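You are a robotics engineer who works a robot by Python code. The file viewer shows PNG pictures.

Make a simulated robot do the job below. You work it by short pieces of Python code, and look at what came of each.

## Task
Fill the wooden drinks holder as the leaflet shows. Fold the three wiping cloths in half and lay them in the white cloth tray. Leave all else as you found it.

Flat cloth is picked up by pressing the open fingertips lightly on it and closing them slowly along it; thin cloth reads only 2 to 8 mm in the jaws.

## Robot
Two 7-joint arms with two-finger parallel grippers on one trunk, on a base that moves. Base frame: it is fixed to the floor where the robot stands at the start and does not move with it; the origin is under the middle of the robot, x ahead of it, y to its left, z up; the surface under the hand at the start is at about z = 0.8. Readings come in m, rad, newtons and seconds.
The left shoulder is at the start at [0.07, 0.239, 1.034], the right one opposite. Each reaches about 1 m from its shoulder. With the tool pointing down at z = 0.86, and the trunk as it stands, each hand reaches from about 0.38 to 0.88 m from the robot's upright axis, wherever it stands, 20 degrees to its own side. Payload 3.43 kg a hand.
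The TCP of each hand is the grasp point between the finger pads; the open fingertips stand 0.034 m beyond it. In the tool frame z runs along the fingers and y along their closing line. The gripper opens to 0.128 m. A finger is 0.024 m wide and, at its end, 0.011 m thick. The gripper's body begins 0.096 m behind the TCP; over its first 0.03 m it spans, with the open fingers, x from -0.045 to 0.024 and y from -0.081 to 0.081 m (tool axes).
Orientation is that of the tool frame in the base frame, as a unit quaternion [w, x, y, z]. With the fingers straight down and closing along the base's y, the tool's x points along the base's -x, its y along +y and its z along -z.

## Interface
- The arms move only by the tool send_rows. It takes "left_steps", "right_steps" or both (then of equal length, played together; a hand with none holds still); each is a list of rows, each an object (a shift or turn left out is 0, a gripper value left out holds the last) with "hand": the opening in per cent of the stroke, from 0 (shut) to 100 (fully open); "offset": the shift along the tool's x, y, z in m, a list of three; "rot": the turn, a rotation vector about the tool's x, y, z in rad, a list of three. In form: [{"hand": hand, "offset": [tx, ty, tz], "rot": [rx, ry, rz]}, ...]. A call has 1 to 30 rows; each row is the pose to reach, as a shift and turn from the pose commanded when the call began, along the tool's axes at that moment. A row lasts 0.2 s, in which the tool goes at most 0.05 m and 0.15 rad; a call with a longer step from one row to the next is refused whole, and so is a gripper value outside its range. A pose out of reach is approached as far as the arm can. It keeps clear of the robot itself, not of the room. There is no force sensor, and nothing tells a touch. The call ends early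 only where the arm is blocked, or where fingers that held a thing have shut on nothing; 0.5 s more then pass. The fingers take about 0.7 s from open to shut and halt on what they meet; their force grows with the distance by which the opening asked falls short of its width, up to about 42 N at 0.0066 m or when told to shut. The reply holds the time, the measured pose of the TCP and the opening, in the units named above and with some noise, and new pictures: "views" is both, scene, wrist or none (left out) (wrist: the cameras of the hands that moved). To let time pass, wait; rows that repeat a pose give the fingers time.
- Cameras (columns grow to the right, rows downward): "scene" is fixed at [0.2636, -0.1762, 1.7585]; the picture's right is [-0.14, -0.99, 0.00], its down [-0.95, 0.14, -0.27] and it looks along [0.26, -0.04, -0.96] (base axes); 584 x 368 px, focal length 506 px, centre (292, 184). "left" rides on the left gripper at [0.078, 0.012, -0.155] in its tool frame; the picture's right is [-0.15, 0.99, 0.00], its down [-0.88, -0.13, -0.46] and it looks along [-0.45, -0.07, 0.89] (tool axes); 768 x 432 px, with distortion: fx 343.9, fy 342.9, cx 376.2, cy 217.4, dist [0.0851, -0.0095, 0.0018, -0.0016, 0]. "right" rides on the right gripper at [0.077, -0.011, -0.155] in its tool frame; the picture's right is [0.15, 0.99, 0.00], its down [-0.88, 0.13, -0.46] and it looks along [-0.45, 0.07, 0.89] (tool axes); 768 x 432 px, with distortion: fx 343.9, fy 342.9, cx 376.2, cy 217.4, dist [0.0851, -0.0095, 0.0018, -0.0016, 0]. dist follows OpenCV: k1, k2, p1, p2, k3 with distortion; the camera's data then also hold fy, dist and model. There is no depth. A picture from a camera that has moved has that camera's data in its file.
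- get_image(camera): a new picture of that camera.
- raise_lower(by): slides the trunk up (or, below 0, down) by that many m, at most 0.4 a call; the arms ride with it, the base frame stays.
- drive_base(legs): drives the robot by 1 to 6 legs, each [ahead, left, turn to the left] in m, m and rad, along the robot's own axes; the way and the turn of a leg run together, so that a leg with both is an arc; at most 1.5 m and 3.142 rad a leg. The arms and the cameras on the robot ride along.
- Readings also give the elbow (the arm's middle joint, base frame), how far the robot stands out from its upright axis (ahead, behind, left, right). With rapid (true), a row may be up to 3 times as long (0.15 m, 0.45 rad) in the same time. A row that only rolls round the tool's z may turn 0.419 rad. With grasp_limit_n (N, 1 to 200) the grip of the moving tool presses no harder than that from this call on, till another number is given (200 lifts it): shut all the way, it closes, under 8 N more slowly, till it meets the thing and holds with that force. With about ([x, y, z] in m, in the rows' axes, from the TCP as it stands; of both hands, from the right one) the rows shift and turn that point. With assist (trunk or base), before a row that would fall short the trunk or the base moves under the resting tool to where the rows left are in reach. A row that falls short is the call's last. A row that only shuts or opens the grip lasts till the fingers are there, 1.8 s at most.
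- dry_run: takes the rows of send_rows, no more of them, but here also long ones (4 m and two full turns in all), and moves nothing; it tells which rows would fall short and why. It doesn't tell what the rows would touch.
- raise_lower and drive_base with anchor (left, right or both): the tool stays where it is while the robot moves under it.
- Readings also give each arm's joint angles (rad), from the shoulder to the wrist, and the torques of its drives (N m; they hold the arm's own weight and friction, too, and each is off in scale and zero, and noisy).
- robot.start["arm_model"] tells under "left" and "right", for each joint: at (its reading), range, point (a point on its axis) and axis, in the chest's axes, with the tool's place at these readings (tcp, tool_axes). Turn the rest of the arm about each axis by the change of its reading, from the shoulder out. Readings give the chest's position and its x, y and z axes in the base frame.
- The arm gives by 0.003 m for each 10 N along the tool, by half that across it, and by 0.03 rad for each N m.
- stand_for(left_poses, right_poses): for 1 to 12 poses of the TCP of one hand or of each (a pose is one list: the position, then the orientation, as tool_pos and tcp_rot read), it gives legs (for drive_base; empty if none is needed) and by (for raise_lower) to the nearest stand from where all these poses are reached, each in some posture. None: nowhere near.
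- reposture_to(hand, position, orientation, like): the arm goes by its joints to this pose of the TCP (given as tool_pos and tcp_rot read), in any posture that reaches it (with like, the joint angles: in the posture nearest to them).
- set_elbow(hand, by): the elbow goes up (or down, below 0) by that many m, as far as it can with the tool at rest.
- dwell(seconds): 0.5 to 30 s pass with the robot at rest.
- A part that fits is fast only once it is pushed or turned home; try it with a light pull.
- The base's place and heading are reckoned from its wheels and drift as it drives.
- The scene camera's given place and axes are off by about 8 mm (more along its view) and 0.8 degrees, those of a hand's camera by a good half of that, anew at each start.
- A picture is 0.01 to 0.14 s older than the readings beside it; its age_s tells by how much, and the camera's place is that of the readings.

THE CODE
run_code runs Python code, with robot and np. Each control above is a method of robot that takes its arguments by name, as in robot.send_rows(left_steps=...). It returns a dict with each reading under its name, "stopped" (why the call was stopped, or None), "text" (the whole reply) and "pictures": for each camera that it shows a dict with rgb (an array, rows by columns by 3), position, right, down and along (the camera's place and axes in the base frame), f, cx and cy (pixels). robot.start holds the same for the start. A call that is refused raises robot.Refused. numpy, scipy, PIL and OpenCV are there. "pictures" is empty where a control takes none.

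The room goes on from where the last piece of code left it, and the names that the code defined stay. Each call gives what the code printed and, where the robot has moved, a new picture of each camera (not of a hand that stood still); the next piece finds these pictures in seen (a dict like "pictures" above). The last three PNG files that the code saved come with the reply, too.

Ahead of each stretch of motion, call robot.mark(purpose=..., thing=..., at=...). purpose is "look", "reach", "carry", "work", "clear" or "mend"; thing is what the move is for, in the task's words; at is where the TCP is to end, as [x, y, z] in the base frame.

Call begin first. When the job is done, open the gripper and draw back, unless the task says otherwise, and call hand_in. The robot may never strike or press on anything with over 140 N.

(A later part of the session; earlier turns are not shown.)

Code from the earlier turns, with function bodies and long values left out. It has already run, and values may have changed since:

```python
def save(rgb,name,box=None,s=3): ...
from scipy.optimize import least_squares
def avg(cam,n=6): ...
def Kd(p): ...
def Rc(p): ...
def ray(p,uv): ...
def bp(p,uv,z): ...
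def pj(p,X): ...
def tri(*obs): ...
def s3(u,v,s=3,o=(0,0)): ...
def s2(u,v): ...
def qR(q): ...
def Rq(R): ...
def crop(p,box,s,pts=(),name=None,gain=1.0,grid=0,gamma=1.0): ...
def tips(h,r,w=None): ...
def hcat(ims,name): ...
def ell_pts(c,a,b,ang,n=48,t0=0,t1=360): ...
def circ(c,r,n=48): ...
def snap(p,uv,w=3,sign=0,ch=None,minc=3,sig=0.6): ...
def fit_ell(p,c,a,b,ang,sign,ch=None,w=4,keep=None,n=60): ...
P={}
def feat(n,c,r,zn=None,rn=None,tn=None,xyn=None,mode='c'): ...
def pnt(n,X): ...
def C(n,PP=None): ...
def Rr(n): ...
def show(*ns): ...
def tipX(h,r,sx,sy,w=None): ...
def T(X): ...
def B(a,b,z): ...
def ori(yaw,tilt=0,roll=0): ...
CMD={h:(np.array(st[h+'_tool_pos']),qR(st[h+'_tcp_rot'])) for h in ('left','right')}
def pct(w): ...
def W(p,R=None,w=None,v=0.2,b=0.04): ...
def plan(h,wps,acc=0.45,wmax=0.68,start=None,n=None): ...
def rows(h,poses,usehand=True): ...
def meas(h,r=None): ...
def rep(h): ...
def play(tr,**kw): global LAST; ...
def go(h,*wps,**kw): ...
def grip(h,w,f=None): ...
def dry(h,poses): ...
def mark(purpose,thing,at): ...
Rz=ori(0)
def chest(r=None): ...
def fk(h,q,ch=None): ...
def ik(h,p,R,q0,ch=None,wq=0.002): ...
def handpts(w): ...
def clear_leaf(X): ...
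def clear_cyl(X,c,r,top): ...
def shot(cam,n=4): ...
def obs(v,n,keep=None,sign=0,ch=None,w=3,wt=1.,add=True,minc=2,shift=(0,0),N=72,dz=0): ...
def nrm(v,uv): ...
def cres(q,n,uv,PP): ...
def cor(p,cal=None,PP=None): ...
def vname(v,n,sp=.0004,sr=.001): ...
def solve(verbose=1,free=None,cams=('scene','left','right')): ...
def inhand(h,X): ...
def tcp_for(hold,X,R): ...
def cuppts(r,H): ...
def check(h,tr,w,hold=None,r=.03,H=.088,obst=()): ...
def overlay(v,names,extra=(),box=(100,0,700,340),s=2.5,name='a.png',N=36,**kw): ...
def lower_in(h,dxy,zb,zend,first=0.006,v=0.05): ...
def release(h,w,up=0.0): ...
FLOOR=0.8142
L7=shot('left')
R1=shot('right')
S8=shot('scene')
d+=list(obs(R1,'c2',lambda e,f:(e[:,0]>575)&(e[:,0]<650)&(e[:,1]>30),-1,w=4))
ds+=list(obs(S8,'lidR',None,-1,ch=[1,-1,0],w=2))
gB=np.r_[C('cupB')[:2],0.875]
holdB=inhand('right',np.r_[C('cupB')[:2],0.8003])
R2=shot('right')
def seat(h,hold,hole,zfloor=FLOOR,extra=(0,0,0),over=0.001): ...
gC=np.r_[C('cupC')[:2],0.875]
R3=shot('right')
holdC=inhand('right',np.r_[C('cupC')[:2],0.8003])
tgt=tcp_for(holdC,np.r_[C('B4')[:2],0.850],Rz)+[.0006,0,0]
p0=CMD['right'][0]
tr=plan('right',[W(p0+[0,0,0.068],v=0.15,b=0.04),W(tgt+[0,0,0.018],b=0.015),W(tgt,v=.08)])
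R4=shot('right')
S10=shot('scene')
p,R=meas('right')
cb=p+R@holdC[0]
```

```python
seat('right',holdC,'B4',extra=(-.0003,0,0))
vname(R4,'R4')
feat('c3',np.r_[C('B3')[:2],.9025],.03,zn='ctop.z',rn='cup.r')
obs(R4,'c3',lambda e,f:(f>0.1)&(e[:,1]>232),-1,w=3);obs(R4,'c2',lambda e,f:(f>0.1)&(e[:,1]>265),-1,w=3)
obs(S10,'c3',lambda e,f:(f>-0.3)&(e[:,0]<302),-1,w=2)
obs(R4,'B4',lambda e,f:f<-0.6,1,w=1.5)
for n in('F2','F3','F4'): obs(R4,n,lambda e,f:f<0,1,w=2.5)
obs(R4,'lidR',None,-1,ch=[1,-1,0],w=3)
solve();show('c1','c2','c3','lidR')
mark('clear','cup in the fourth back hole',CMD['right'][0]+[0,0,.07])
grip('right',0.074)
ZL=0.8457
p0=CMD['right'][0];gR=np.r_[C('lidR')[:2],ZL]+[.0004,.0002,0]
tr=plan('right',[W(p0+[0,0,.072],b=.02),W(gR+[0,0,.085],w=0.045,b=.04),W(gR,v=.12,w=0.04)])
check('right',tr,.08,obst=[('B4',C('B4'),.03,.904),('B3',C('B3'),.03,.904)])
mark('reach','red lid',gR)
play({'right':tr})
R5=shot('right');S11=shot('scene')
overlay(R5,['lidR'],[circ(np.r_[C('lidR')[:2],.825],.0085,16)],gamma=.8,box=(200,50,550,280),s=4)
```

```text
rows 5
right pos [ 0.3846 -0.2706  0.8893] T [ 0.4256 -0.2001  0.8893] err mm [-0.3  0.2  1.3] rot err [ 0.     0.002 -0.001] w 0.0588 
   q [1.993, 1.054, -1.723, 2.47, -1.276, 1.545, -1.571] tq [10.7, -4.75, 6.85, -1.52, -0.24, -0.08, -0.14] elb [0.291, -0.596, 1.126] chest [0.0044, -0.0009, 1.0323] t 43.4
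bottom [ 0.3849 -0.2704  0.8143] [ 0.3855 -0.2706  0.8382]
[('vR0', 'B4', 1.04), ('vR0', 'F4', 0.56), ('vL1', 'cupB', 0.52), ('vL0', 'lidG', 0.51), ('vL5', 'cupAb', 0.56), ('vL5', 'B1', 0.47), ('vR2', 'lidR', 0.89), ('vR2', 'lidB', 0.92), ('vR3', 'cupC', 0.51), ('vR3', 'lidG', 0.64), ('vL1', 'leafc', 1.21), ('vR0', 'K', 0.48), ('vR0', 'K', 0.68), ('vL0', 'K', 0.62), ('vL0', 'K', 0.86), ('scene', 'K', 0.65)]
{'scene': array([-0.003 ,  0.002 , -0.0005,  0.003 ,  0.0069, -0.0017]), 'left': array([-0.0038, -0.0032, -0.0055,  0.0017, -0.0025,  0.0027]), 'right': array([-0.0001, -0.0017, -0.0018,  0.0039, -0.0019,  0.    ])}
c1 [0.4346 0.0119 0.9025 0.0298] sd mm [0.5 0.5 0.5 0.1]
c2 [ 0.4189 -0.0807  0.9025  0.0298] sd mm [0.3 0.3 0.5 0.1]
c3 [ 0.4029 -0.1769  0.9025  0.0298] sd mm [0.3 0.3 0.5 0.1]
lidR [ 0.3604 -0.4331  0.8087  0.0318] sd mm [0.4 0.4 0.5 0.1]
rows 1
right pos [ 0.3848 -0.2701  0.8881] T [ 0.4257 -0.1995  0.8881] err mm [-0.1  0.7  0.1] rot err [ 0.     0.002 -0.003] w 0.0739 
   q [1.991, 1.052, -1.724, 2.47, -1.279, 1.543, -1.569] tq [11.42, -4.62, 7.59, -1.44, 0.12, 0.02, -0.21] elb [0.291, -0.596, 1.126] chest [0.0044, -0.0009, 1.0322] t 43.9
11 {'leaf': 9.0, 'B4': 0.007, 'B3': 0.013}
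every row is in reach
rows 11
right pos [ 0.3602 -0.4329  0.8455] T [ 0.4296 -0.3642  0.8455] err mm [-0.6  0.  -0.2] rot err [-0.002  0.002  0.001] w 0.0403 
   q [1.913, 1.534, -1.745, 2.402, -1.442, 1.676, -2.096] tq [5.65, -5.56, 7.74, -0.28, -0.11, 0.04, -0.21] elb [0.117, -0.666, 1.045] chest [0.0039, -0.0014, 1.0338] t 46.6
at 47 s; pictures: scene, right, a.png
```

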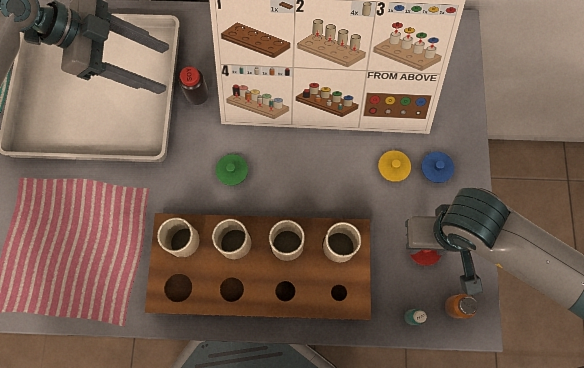

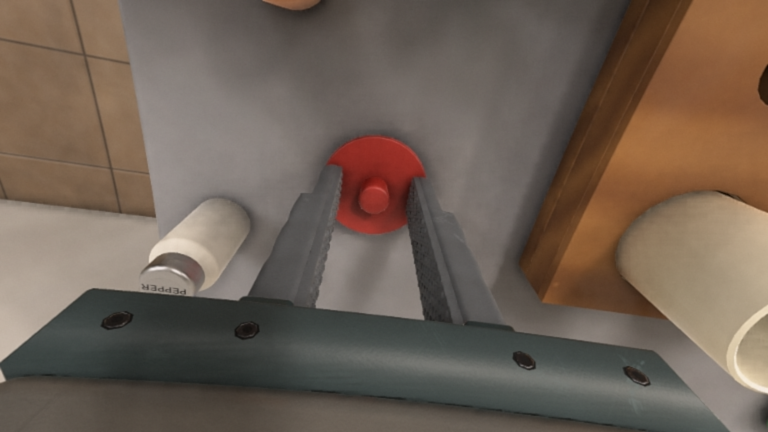

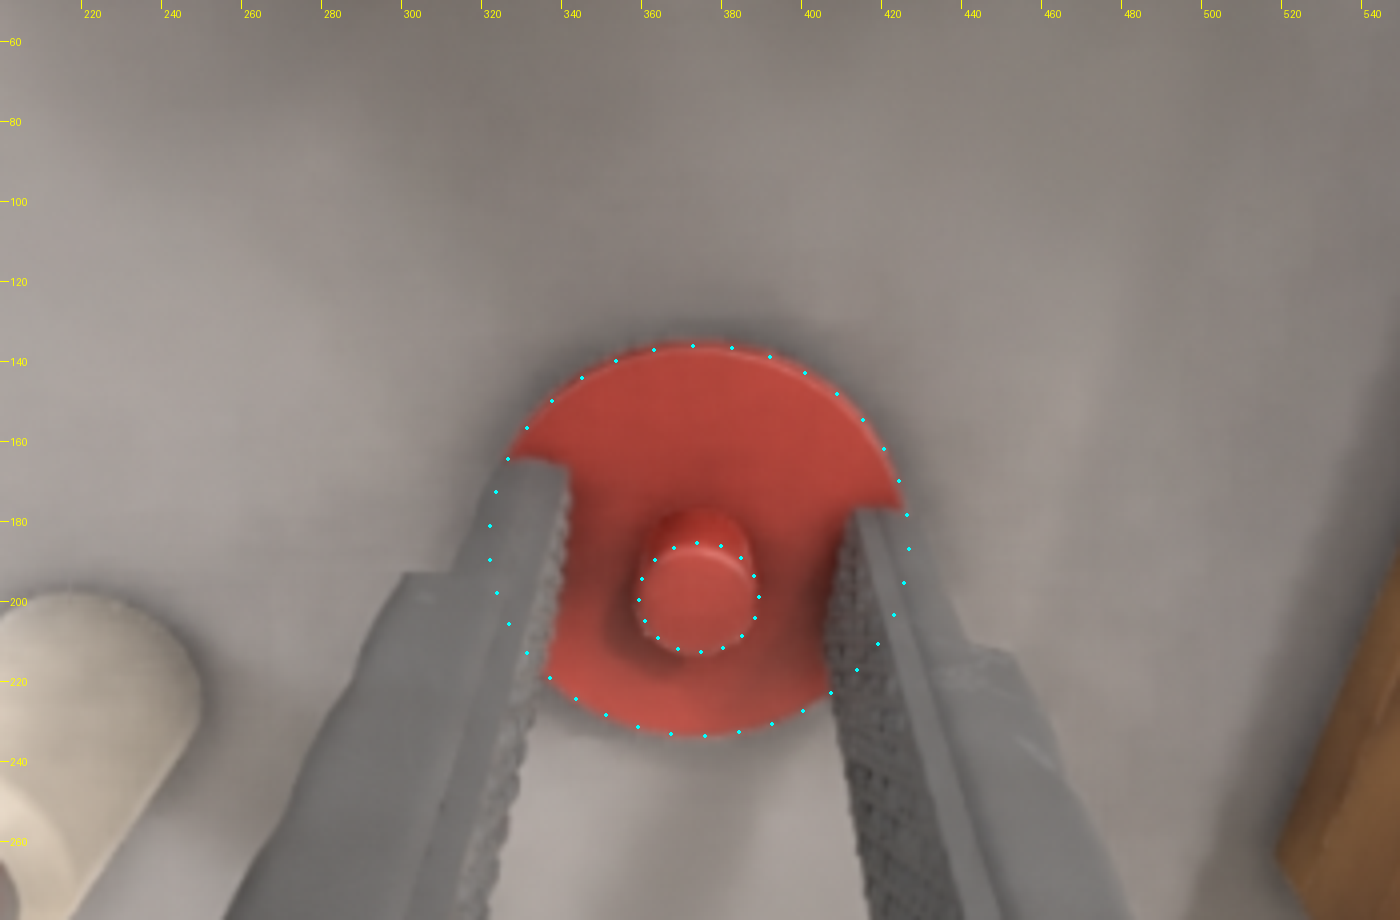

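```python
feat('c4',np.r_[C('B4')[:2],.9025],.03,zn='ctop.z',rn='cup.r')
obs(S11,'c4',lambda e,f:(f>-0.3),-1,w=2)
vname(R5,'R5');obs(R5,'lidR',lambda e,f:(e[:,1]<160)|((e[:,1]>224)&(e[:,0]>341)&(e[:,0]<403)),-1,ch=[1,-1,0],w=3)
solve(0);show('c4','lidR')
def lid_carry(n,cup,thing,h='right',Rp=None,obst=()):
    grip(h,0,25)
    hold=inhand(h,C(n));hold[0][1]=0.0003;print(hold)
    Rp=CMD[h][1] if Rp is None else Rp
    tgt=tcp_for(hold,np.r_[C(cup)[:2],0.9185],Rp)+[.0004,0,0];p0=CMD[h][0]
    top=tgt[2]+0.032
    tr=plan(h,[W(np.r_[p0[:2],top],b=0.05),W(np.r_[tgt[:2],top],Rp,b=0.025),W(tgt,v=.08)])
    hb=(hold[0]+0.009*np.array([0,0,1.]),hold[1])
    check(h,tr,.02,hb,r=.032,H=.009,obst=[(k,C(k),.032,.906) for k in('c1','c2','c3','c4') if k!=cup]+list(obst))
    mark('carry',thing,tgt-[0,0,.0125])
    play({h:tr});return hold
holdR=lid_carry('lidR','c1','red lid onto the first cup')
R6=shot('right');S12=shot('scene')
p,R=meas('right');cb=p+R@holdR[0];print(cb,C('c1'))
overlay(R6,['c1','c2','F1','F2'],[circ(cb,.0318,24)],gamma=.8,box=(170,0,620,290),s=3.5)
```

```text
c4 [ 0.3851 -0.2723  0.9025  0.0299] sd mm [0.5 0.5 0.5 0.1]
lidR [ 0.3604 -0.4332  0.8086  0.0318] sd mm [0.4 0.4 0.5 0.1]
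rows 1
right pos [ 0.3599 -0.433   0.8461] T [ 0.4293 -0.3643  0.8461] err mm [-0.9 -0.1  0.4] rot err [ 0.     0.002 -0.001] w 0.016 
   q [1.913, 1.536, -1.744, 2.402, -1.44, 1.676, -2.098] tq [5.48, -5.54, 8.15, -0.4, -0.02, -0.05, -0.17] elb [0.116, -0.666, 1.045] chest [0.0038, -0.0014, 1.0338] t 48.1
(array([-0.0006,  0.0003,  0.0375]), array([ 0.002 , -0.0002, -1.    ]))
17 {'leaf': 9.0, 'c2': 0.03, 'c3': 0.035, 'c4': 0.035}
every row is in reach
rows 17
right pos [0.4341 0.0116 0.9552] T [0.4256 0.0864 0.9552] err mm [-0.2 -0.1 -0.8] rot err [ 0.002 -0.     0.001] w 0.016 
   q [2.073, 0.276, -1.662, 2.03, -1.117, 1.408, -1.272] tq [16.62, 0.59, 8.43, -2.53, -0.05, 0.05, -0.13] elb [0.44, -0.325, 1.233] chest [0.0049, 0.0003, 1.0324] t 52.6
[0.4347 0.0119 0.9177] [0.4346 0.0119 0.9025]
at 53 s; pictures: scene, right, a.png
```

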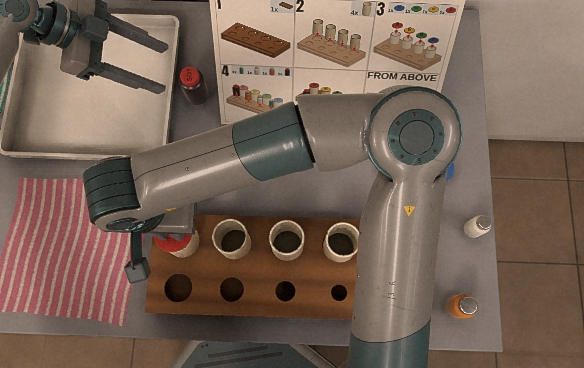

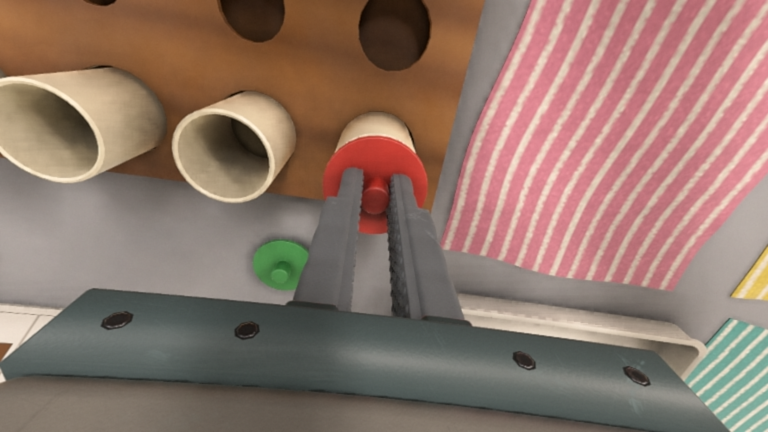

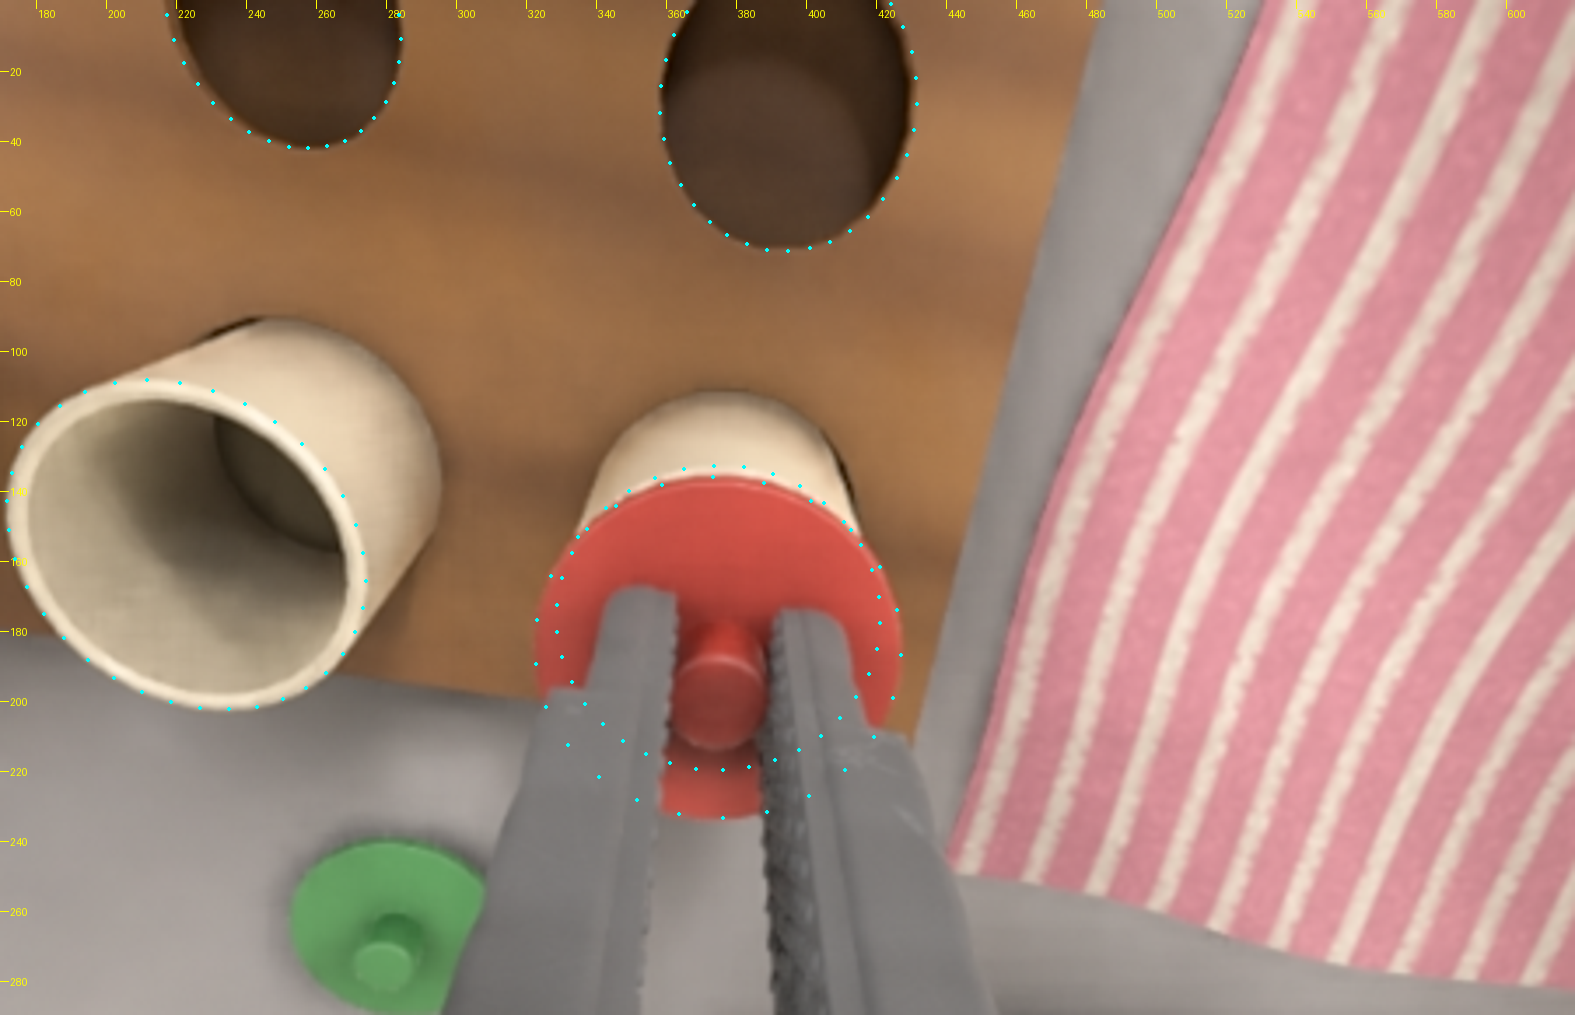

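```python
def lid_seat(hold,cup,h='right',z=0.9030,extra=(0,0,0)):
    p,R=meas(h);cb=p+R@hold[0]
    lower_in(h,C(cup)-cb+np.array(extra),cb[2],z,first=.003,v=.03)
    p,R=meas(h);cb=p+R@hold[0];print('lid top',cb,C(cup));return cb
lid_seat(holdR,'c1')
R7=shot('right')
p,R=meas('right');cb=p+R@holdR[0]
overlay(R7,['c2','F1','F2'],[circ(cb,.0318,24)],gamma=.8,box=(170,0,620,290),s=3.5)
```

```text
rows 3
right pos [0.4342 0.0115 0.943 ] T [0.4257 0.0864 0.943 ] err mm [ 0.  -0.3  1.8] rot err [ 0.002 -0.002 -0.001] w 0.016 
   q [2.056, 0.274, -1.674, 2.044, -1.141, 1.396, -1.26] tq [15.37, -0.01, 7.4, -1.95, -0.11, -0.08, -0.13] elb [0.444, -0.324, 1.226] chest [0.0048, 0.0003, 1.0325] t 53.5
lid top [0.4349 0.0118 0.9055] [0.4346 0.0119 0.9025]
at 54 s; pictures: scene, right, a.png
```

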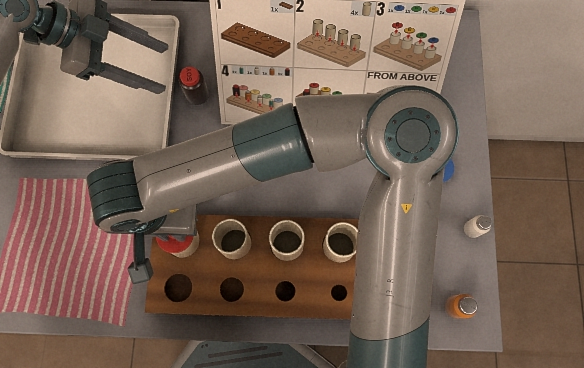

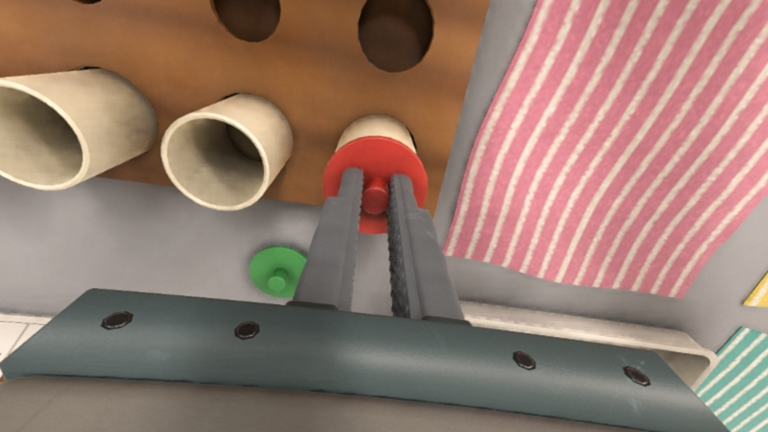

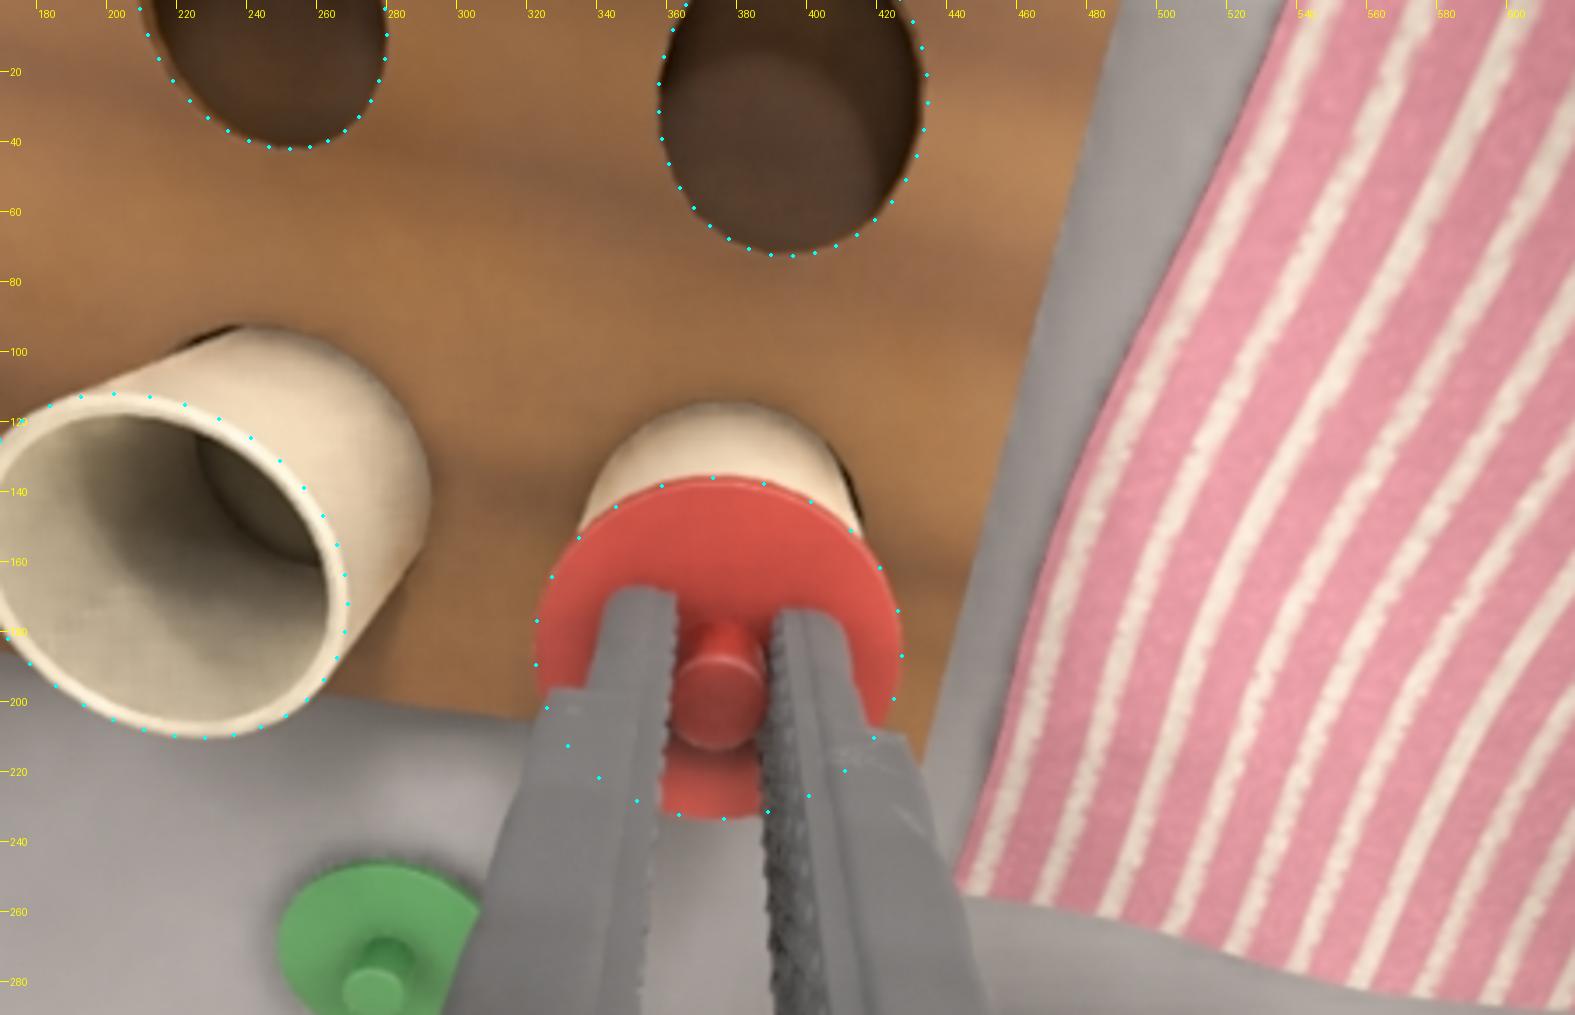

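```python
p0,R=CMD['right']
mark('work','red lid pressed home and tried',p0)
play({'right':[(p0-[0,0,.004],R,0.),(p0-[0,0,.004],R,0.)]})
p,R_=meas('right');print('pressed',p+R_@holdR[0])
play({'right':[(p0+[0,0,.002],R,0.),(p0+[0,0,.006],R,0.)]})
p,R_=meas('right');cb=p+R_@holdR[0];print('pulled',cb)
R8=shot('right')
hcat([crop(R7,(310,95,440,240),6),crop(R8,(310,95,440,240),6)],'a.png')
```

```text
rows 2
right pos [0.4341 0.0117 0.9429] T [0.4255 0.0865 0.9429] err mm [-0.1 -0.1  5.7] rot err [-0.    -0.004 -0.001] w 0.016 
   q [2.054, 0.272, -1.674, 2.042, -1.143, 1.396, -1.26] tq [12.58, -1.38, 4.82, -1.15, -0.02, -0.32, -0.16] elb [0.445, -0.323, 1.226] chest [0.0041, 0.0002, 1.0327] t 54.0
pressed [0.4349 0.0119 0.9054]
rows 2
right pos [0.4345 0.0121 0.947 ] T [0.4259 0.087  0.947 ] err mm [ 0.3  0.3 -0.2] rot err [ 0.002 -0.     0.001] w 0.016 
   q [2.058, 0.274, -1.667, 2.037, -1.134, 1.403, -1.264] tq [17.38, 0.7, 8.92, -2.9, 0.11, 0.13, -0.23] elb [0.444, -0.324, 1.227] chest [0.0049, 0.0004, 1.0324] t 55.0
pulled [0.4351 0.0124 0.9095]
at 55 s; pictures: scene, right, a.png
```

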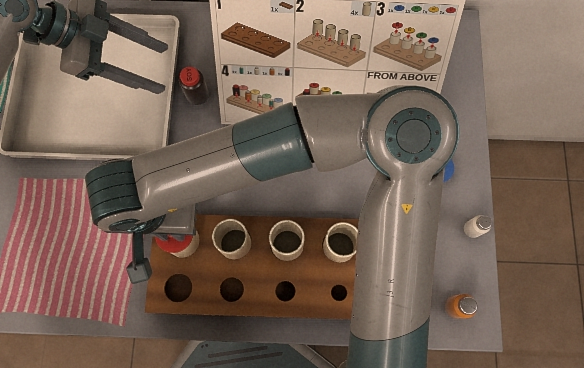

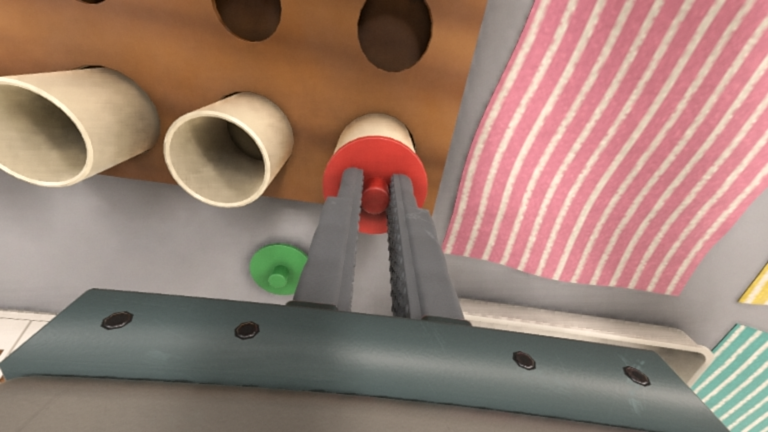

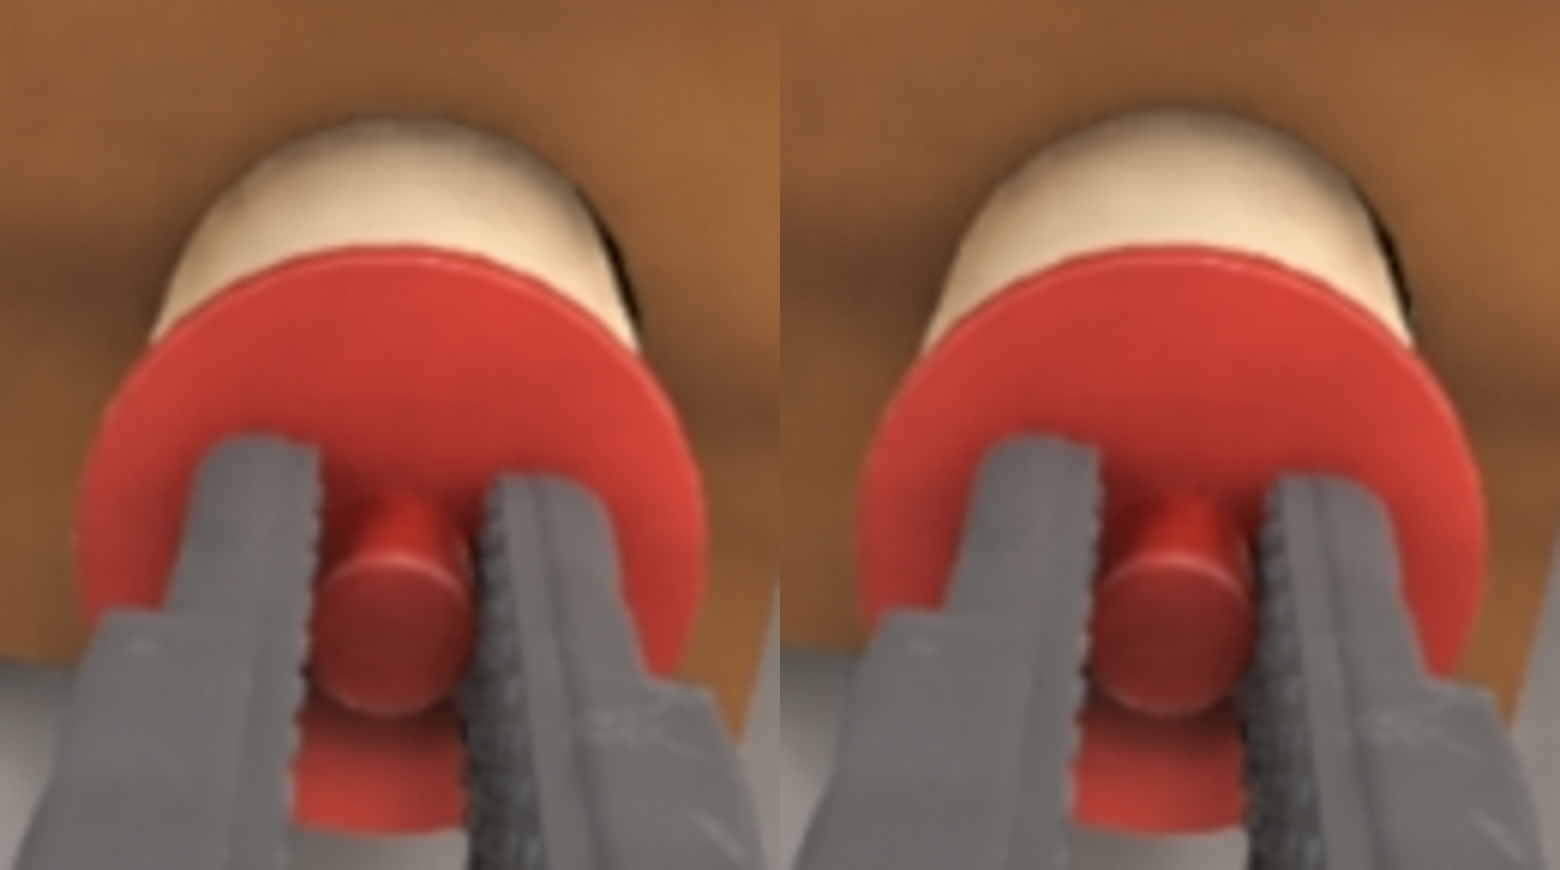

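```python
play({'right':[(p0+[0,0,.0025],R,0.),(p0+[0,0,.0005],R,0.)]})
p,R_=meas('right');cb=p+R_@holdR[0];print('set',cb);assert cb[2]<.9062
def lid_next(n,thing,prev,h='right'):
    mark('clear',prev,CMD[h][0]+[0,0,.04])
    grip(h,0.034)
    p0=CMD[h][0];g=np.r_[C(n)[:2],ZL]+[.0005,.0002,0];top=p0[2]+0.04
    tr=plan(h,[W(np.r_[p0[:2],top],b=.018),W(np.r_[g[:2],top],w=0.04,b=.05),W(g,v=.13)])
    check(h,tr,.04,obst=[(k,C(k),.032,.906) for k in('c1','c2','c3','c4')]+[(k+'k',C(k),.009,.923) for k in('c1','c2','c3','c4')])
    mark('reach',thing,g)
    play({h:tr})
lid_next('lidG','green lid','red lid')
R9=shot('right');S13=shot('scene')
overlay(R9,['lidG'],[circ(np.r_[C('lidG')[:2],.825],.0085,16)],gamma=.8,box=(200,50,550,280),s=3)
overlay(S13,['c2'],[circ(np.r_[C('c1')[:2],.9055],.0318,24)],box=(140,200,270,280),s=8,name='b.png')
```

```text
rows 2
right pos [0.4344 0.0118 0.943 ] T [0.4258 0.0867 0.943 ] err mm [0.2 0.  1.3] rot err [ 0.002 -0.002 -0.001] w 0.016 
   q [2.053, 0.274, -1.67, 2.042, -1.145, 1.398, -1.258] tq [15.65, 0.28, 7.57, -1.78, 0.06, 0.06, -0.21] elb [0.4451, -0.324, 1.225] chest [0.0047, 0.0004, 1.0325] t 55.9
set [0.4351 0.0121 0.9055]
rows 1
right pos [0.4342 0.0114 0.942 ] T [0.4257 0.0863 0.942 ] err mm [ 0.  -0.4  0.3] rot err [ 0.002 -0.    -0.001] w 0.0342 
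   q [2.051, 0.274, -1.672, 2.044, -1.145, 1.398, -1.258] tq [15.98, 0.3, 7.91, -2.28, -0.05, 0.17, -0.18] elb [0.445, -0.324, 1.224] chest [0.0048, 0.0005, 1.0324] t 56.5
11 {'leaf': 0.117, 'c1': 0.017, 'c2': 0.038, 'c3': 0.1, 'c4': 0.15, 'c1k': 0.008, 'c2k': 0.05, 'c3k': 0.105, 'c4k': 0.17}
every row is in reach
rows 11
right pos [ 0.5674 -0.0895  0.8453] T [0.5743 0.0099 0.8453] err mm [ 0.1 -0.7 -0.4] rot err [-0.006  0.001  0.001] w 0.04 
   q [1.85, 0.468, -1.812, 1.852, -1.365, 1.403, -1.632] tq [19.55, -0.9, 9.5, -0.96, -0.1, 0.04, -0.14] elb [0.453, -0.404, 1.136] chest [0.0052, -0.0, 1.0333] t 59.2
at 59 s; pictures: scene, right, a.png, b.png
```

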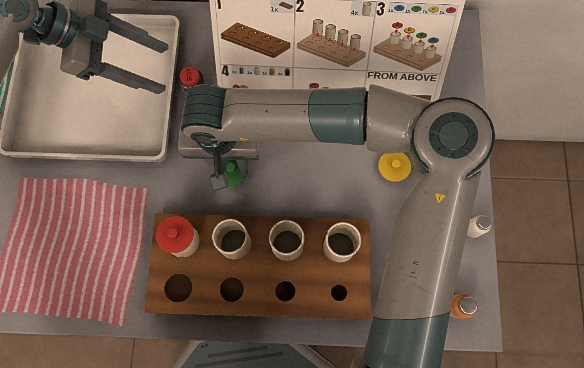

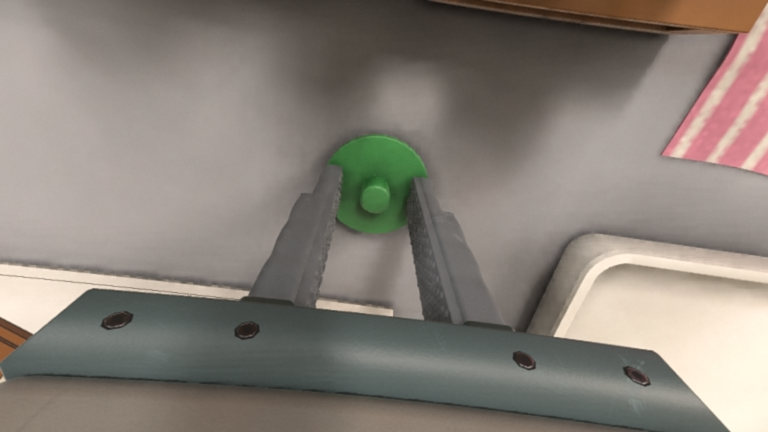

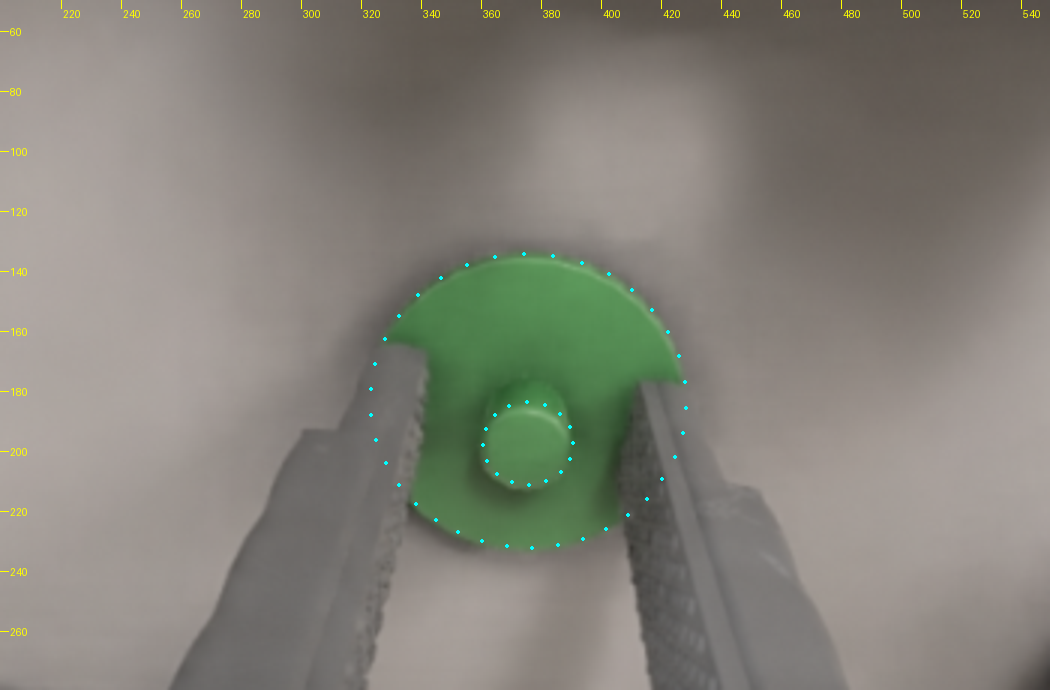

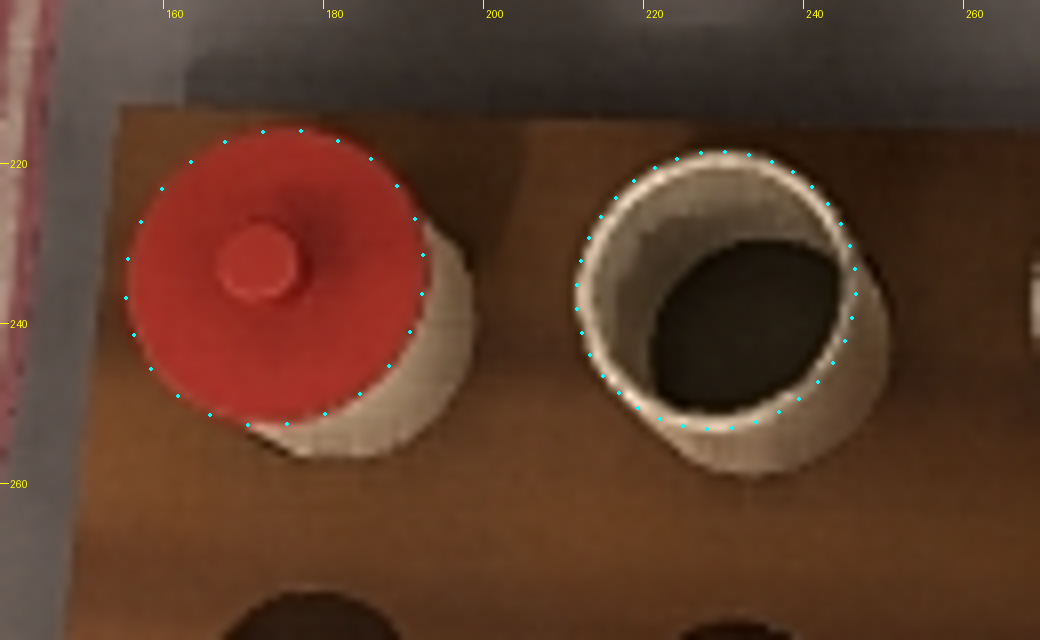

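```python
def fitxy(v,c,r,keep,sign,ch=None,w=3,t=None):
    feat('tmp',c,r,tn=t,mode='disc');P.update({'tmp.x':c[0],'tmp.y':c[1],'tmp.z':c[2],'tmp.r':r})
    e=obs(v,'tmp',keep,sign,ch,w,add=False);q=cor(v)
    def f(x): return cres(q,'tmp',e,dict(P,**{'tmp.x':x[0],'tmp.y':x[1]}))
    s=least_squares(f,np.array(c[:2]),x_scale=.001,loss='soft_l1',f_scale=.5)
    for k in 'xyzr': P.pop('tmp.'+k)
    return np.r_[s.x,c[2]],round(float(np.sqrt(np.mean(s.fun**2))),2),len(e)
lidkeep=lambda e,f:(e[:,1]<185)|((e[:,1]>226)&(e[:,0]>363)&(e[:,0]<384))
def lid_put(hold,cup,ch):
    v=shot('right');p,R=meas('right');cb=p+R@hold[0]
    c,rms,n=fitxy(v,cb,.0318,lidkeep,-1,ch,t='lid.t');print('lid seen',c,'model',cb,rms,n,'cup',C(cup))
    assert np.linalg.norm(c-cb)<.002 and np.linalg.norm((c-C(cup))[:2])<.003
    cb=lid_seat(hold,cup,extra=np.r_[(cb-c)[:2],0],z=.9025);assert cb[2]<.9068
    return v
holdG=lid_carry('lidG','c3','green lid onto the third cup')
R10=lid_put(holdG,'c3',[-1,1,0])
```

```text
rows 1
right pos [ 0.5674 -0.0895  0.8454] T [0.5743 0.0099 0.8454] err mm [ 0.1 -0.7 -0.3] rot err [0.    0.002 0.001] w 0.0162 
   q [1.848, 0.471, -1.808, 1.852, -1.363, 1.4, -1.635] tq [19.45, -1.21, 9.87, -0.98, -0.01, 0.07, -0.23] elb [0.453, -0.406, 1.135] chest [0.0052, -0.0, 1.0333] t 60.4
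(array([0.0006, 0.0003, 0.0368]), array([ 0.002 , -0.0002, -1.    ]))
11 {'leaf': 0.063, 'c1': 0.094, 'c2': 0.034, 'c4': 0.033}
every row is in reach
rows 11
right pos [ 0.4039 -0.1782  0.9558] T [ 0.4286 -0.1057  0.9558] err mm [ 0.1 -0.9  0.5] rot err [-0.004  0.002 -0.001] w 0.0162 
   q [2.112, 0.763, -1.679, 2.332, -1.107, 1.508, -1.436] tq [13.43, -3.7, 7.42, -2.5, -0.09, 0.03, -0.14] elb [0.356, -0.512, 1.202] chest [0.0046, -0.0005, 1.0339] t 63.1
lid seen [ 0.4038 -0.178   0.919 ] model [ 0.4033 -0.1779  0.919 ] 0.2 40 cup [ 0.4029 -0.1769  0.9025]
rows 3
right pos [ 0.403  -0.1768  0.9422] T [ 0.4275 -0.1045  0.9422] err mm [ 0.2 -0.6  3.5] rot err [-0.006  0.001 -0.001] w 0.0162 
   q [2.086, 0.759, -1.688, 2.351, -1.141, 1.492, -1.417] tq [11.31, -4.76, 5.43, -1.5, 0.07, -0.15, -0.12] elb [0.362, -0.511, 1.195] chest [0.0041, -0.0004, 1.0341] t 64.1
lid top [ 0.4025 -0.1766  0.9054] [ 0.4029 -0.1769  0.9025]
at 64 s; pictures: scene, right
```

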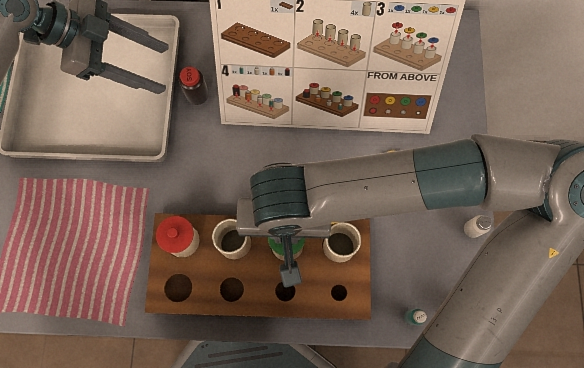

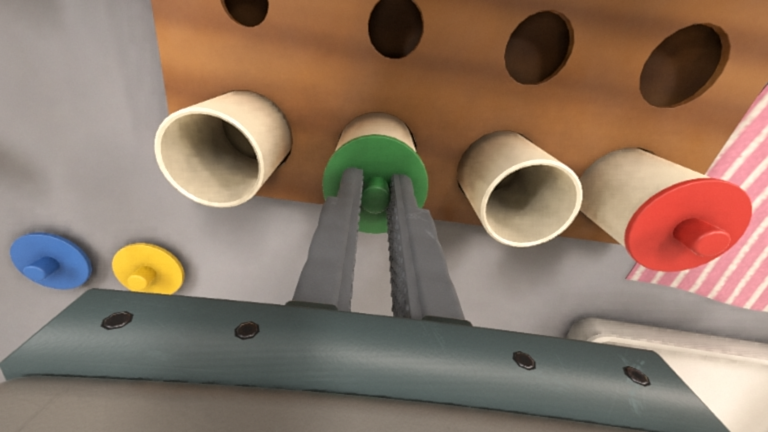

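```python
vname(R10,'R10');obs(R10,'c4',lambda e,f:(f>0)&(e[:,0]<245),-1,w=3);obs(R10,'c2',lambda e,f:(f>0.1)&(e[:,0]<572),-1,w=3)
for n in('F1','F2','F3','F4'): obs(R10,n,lambda e,f:f<0,1,w=2.5)
solve(0);show('c2','c4')
def lid_next(n,thing,prev,h='right'):
    mark('clear',prev,CMD[h][0]+[0,0,.04])
    p0,R=CMD[h];p0=p0+[0,0,.003]
    play({h:[(p0,R,pct(.014)),(p0,R,pct(.034))]})
    g=np.r_[C(n)[:2],ZL]+[.0005,.0004,0];top=p0[2]+0.04
    tr=plan(h,[W(np.r_[p0[:2],top],b=.018),W(np.r_[g[:2],top-.02],w=0.04,b=.06),W(g,v=.13)])
    check(h,tr,.04,obst=[(k,C(k),.032,.906) for k in('c2','c3','c4')]+[(k+'k',C(k),.009,.923) for k in('c2','c3','c4')])
    mark('reach',thing,g)
    play({h:tr})
    v=shot(h);c,rms,k=fitxy(v,C(n),.0318,lambda e,f:(e[:,1]<160)|((e[:,1]>224)&(e[:,0]>343)&(e[:,0]<402)),-1,{'lidY':[1,0,-1],'lidB':[-1,0,1]}[n],t='lid.t');print('lid at',c,C(n),rms,k)
    assert np.linalg.norm(c-C(n))<.003
lid_next('lidY','yellow lid','green lid')
holdY=lid_carry('lidY','c2','yellow lid onto the second cup',obst=[('gk',C('c3'),.009,.923)])
R11=lid_put(holdY,'c2',[1,0,-1])
```

```text
c2 [ 0.4189 -0.0806  0.9025  0.0299] sd mm [0.3 0.3 0.5 0.1]
c4 [ 0.3851 -0.272   0.9025  0.0299] sd mm [0.3 0.3 0.5 0.1]
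rows 2
right pos [ 0.4033 -0.177   0.942 ] T [ 0.4278 -0.1047  0.942 ] err mm [ 0.5 -0.8  0.3] rot err [-0.006  0.001  0.001] w 0.0342 
   q [2.086, 0.761, -1.688, 2.351, -1.14, 1.492, -1.419] tq [12.83, -3.68, 7.13, -1.88, 0.02, 0.08, -0.19] elb [0.362, -0.511, 1.194] chest [0.0045, -0.0004, 1.0337] t 64.5
13 {'leaf': 0.063, 'c2': 0.04, 'c3': 0.016, 'c4': 0.037, 'c2k': 0.059, 'c3k': 0.007, 'c4k': 0.034}
every row is in reach
rows 13
right pos [ 0.5281 -0.4075  0.8456] T [ 0.5906 -0.3101  0.8456] err mm [-0.7 -0.2 -0.1] rot err [-0.002  0.     0.001] w 0.0403 
   q [1.885, 1.162, -1.827, 1.962, -1.449, 1.553, -2.187] tq [13.79, -5.41, 9.98, -0.8, 0.12, 0.16, -0.22] elb [0.262, -0.62, 1.086] chest [0.0045, -0.0012, 1.0321] t 68.4
lid at [ 0.5288 -0.4079  0.8087] [ 0.5283 -0.4077  0.8087] 0.14 38
rows 1
right pos [ 0.5286 -0.4075  0.8466] T [ 0.5911 -0.31    0.8466] err mm [-0.2 -0.2  0.9] rot err [0.002 0.004 0.001] w 0.0162 
   q [1.885, 1.162, -1.826, 1.957, -1.443, 1.555, -2.19] tq [12.8, -4.49, 9.66, -0.84, -0.06, 0.13, -0.21] elb [0.262, -0.62, 1.086] chest [0.0045, -0.0011, 1.0321] t 70.0
(array([0.0001, 0.0003, 0.0379]), array([ 0.0042,  0.0016, -1.    ]))
15 {'leaf': 0.048, 'c1': 0.031, 'c3': 0.034, 'c4': 0.047, 'gk': 0.02}
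every row is in reach
rows 15
right pos [ 0.4192 -0.0799  0.9567] T [ 0.4267 -0.0063  0.9567] err mm [-0.1  1.1  0.3] rot err [0.    0.002 0.001] w 0.016 
   q [2.093, 0.501, -1.667, 2.203, -1.11, 1.438, -1.319] tq [15.27, -1.34, 7.81, -2.53, -0.1, 0.04, -0.19] elb [0.411, -0.417, 1.225] chest [0.0048, -0.0, 1.0327] t 74.1
lid seen [ 0.4197 -0.0801  0.9188] model [ 0.4191 -0.0796  0.9188] 0.2 40 cup [ 0.4189 -0.0806  0.9025]
rows 3
right pos [ 0.4183 -0.0817  0.9434] T [ 0.4261 -0.0082  0.9434] err mm [-0.2 -0.2  3.2] rot err [-0.    -0.     0.001] w 0.016 
   q [2.07, 0.504, -1.677, 2.224, -1.141, 1.424, -1.304] tq [13.17, -2.42, 5.9, -1.37, 0.17, -0.03, -0.13] elb [0.415, -0.418, 1.217] chest [0.0044, -0.0001, 1.033] t 75.1
lid top [ 0.4182 -0.0814  0.9055] [ 0.4189 -0.0806  0.9025]
at 75 s; pictures: scene, right
```

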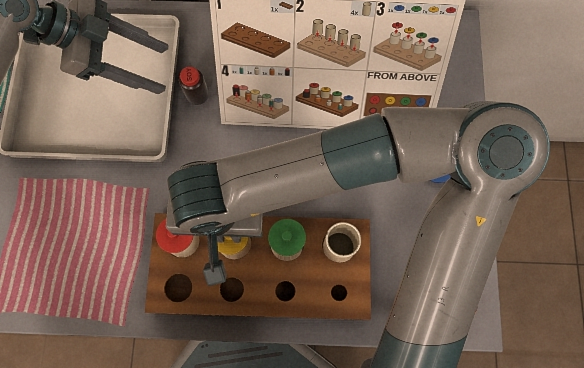

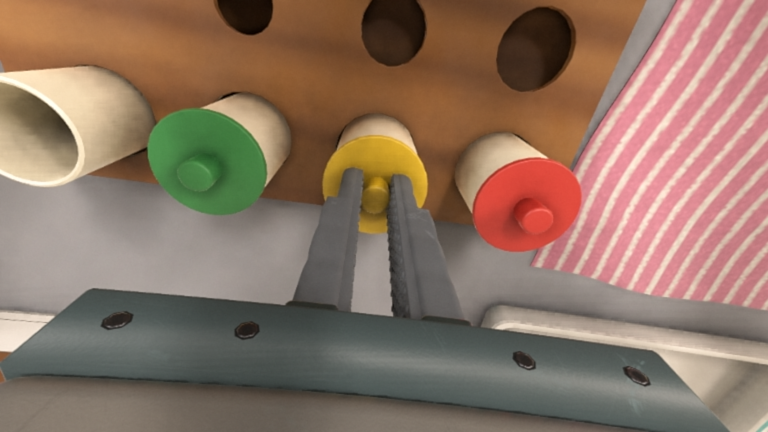

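```python
lid_next('lidB','blue lid','yellow lid')
holdBl=lid_carry('lidB','c4','blue lid onto the fourth cup',obst=[('gk',C('c3'),.009,.923)])
R12=lid_put(holdBl,'c4',[-1,0,1])
S14=shot('scene')
crop(S11,(395,280,490,335),12,name='a.png',grid=10,gamma=.8)
crop(S12,(455,205,500,250),14,name='b.png',grid=10,gamma=.8)
```

```text
rows 2
right pos [ 0.4183 -0.0816  0.943 ] T [ 0.4261 -0.0081  0.943 ] err mm [-0.2 -0.1 -0.2] rot err [0.    0.002 0.001] w 0.0339 
   q [2.07, 0.504, -1.677, 2.224, -1.141, 1.424, -1.304] tq [16.2, -1.34, 8.35, -2.77, 0.12, 0.13, -0.21] elb [0.415, -0.418, 1.217] chest [0.0047, -0.0, 1.0327] t 75.8
17 {'leaf': 0.063, 'c2': 0.017, 'c3': 0.037, 'c4': 0.041, 'c2k': 0.007, 'c3k': 0.025, 'c4k': 0.048}
every row is in reach
rows 17
right pos [ 0.5134 -0.4913  0.8459] T [ 0.5906 -0.3952  0.8459] err mm [-0.7 -0.9  0.2] rot err [-0.002 -0.002  0.001] w 0.04 
   q [1.915, 1.302, -1.848, 1.887, -1.475, 1.593, -2.396] tq [12.02, -6.58, 10.25, -0.62, 0.12, 0.16, -0.14] elb [0.208, -0.644, 1.073] chest [0.0044, -0.0015, 1.0328] t 80.3
lid at [ 0.514  -0.4917  0.8087] [ 0.5136 -0.4908  0.8087] 0.11 38
rows 1
right pos [ 0.5138 -0.4903  0.8466] T [ 0.5908 -0.3941  0.8466] err mm [-0.3  0.1  0.9] rot err [0.    0.004 0.001] w 0.0162 
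   q [1.915, 1.3, -1.847, 1.883, -1.47, 1.595, -2.396] tq [11.23, -6.48, 9.52, -0.39, 0.07, 0.09, -0.16] elb [0.21, -0.644, 1.074] chest [0.0043, -0.0014, 1.0328] t 81.7
(array([0.    , 0.0003, 0.0379]), array([ 0.004 , -0.0003, -1.    ]))
12 {'leaf': 0.048, 'c1': 0.225, 'c2': 0.131, 'c3': 0.033, 'gk': 0.056}
every row is in reach
rows 12
right pos [ 0.385  -0.2725  0.9573] T [ 0.4263 -0.2019  0.9573] err mm [-0.4 -0.2  0.9] rot err [0.002 0.002 0.001] w 0.0162 
   q [2.131, 1.04, -1.667, 2.389, -1.096, 1.628, -1.618] tq [10.95, -5.94, 7.26, -2.48, -0.09, 0.03, -0.15] elb [0.279, -0.592, 1.161] chest [0.0043, -0.001, 1.0327] t 84.6
lid seen [ 0.3855 -0.2724  0.9194] model [ 0.385  -0.2721  0.9194] 0.18 40 cup [ 0.3851 -0.272   0.9025]
rows 3
right pos [ 0.3851 -0.2715  0.9433] T [ 0.4262 -0.2009  0.9433] err mm [0.2 0.4 3.7] rot err [-0.    -0.     0.001] w 0.0162 
   q [2.121, 1.042, -1.703, 2.41, -1.134, 1.597, -1.613] tq [8.91, -6.47, 5.44, -1.54, 0.15, -0.06, -0.14] elb [0.28, -0.593, 1.158] chest [0.0039, -0.0007, 1.0338] t 85.6
lid top [ 0.3851 -0.2712  0.9054] [ 0.3851 -0.272   0.9025]
at 86 s; pictures: scene, right, a.png, b.png
```

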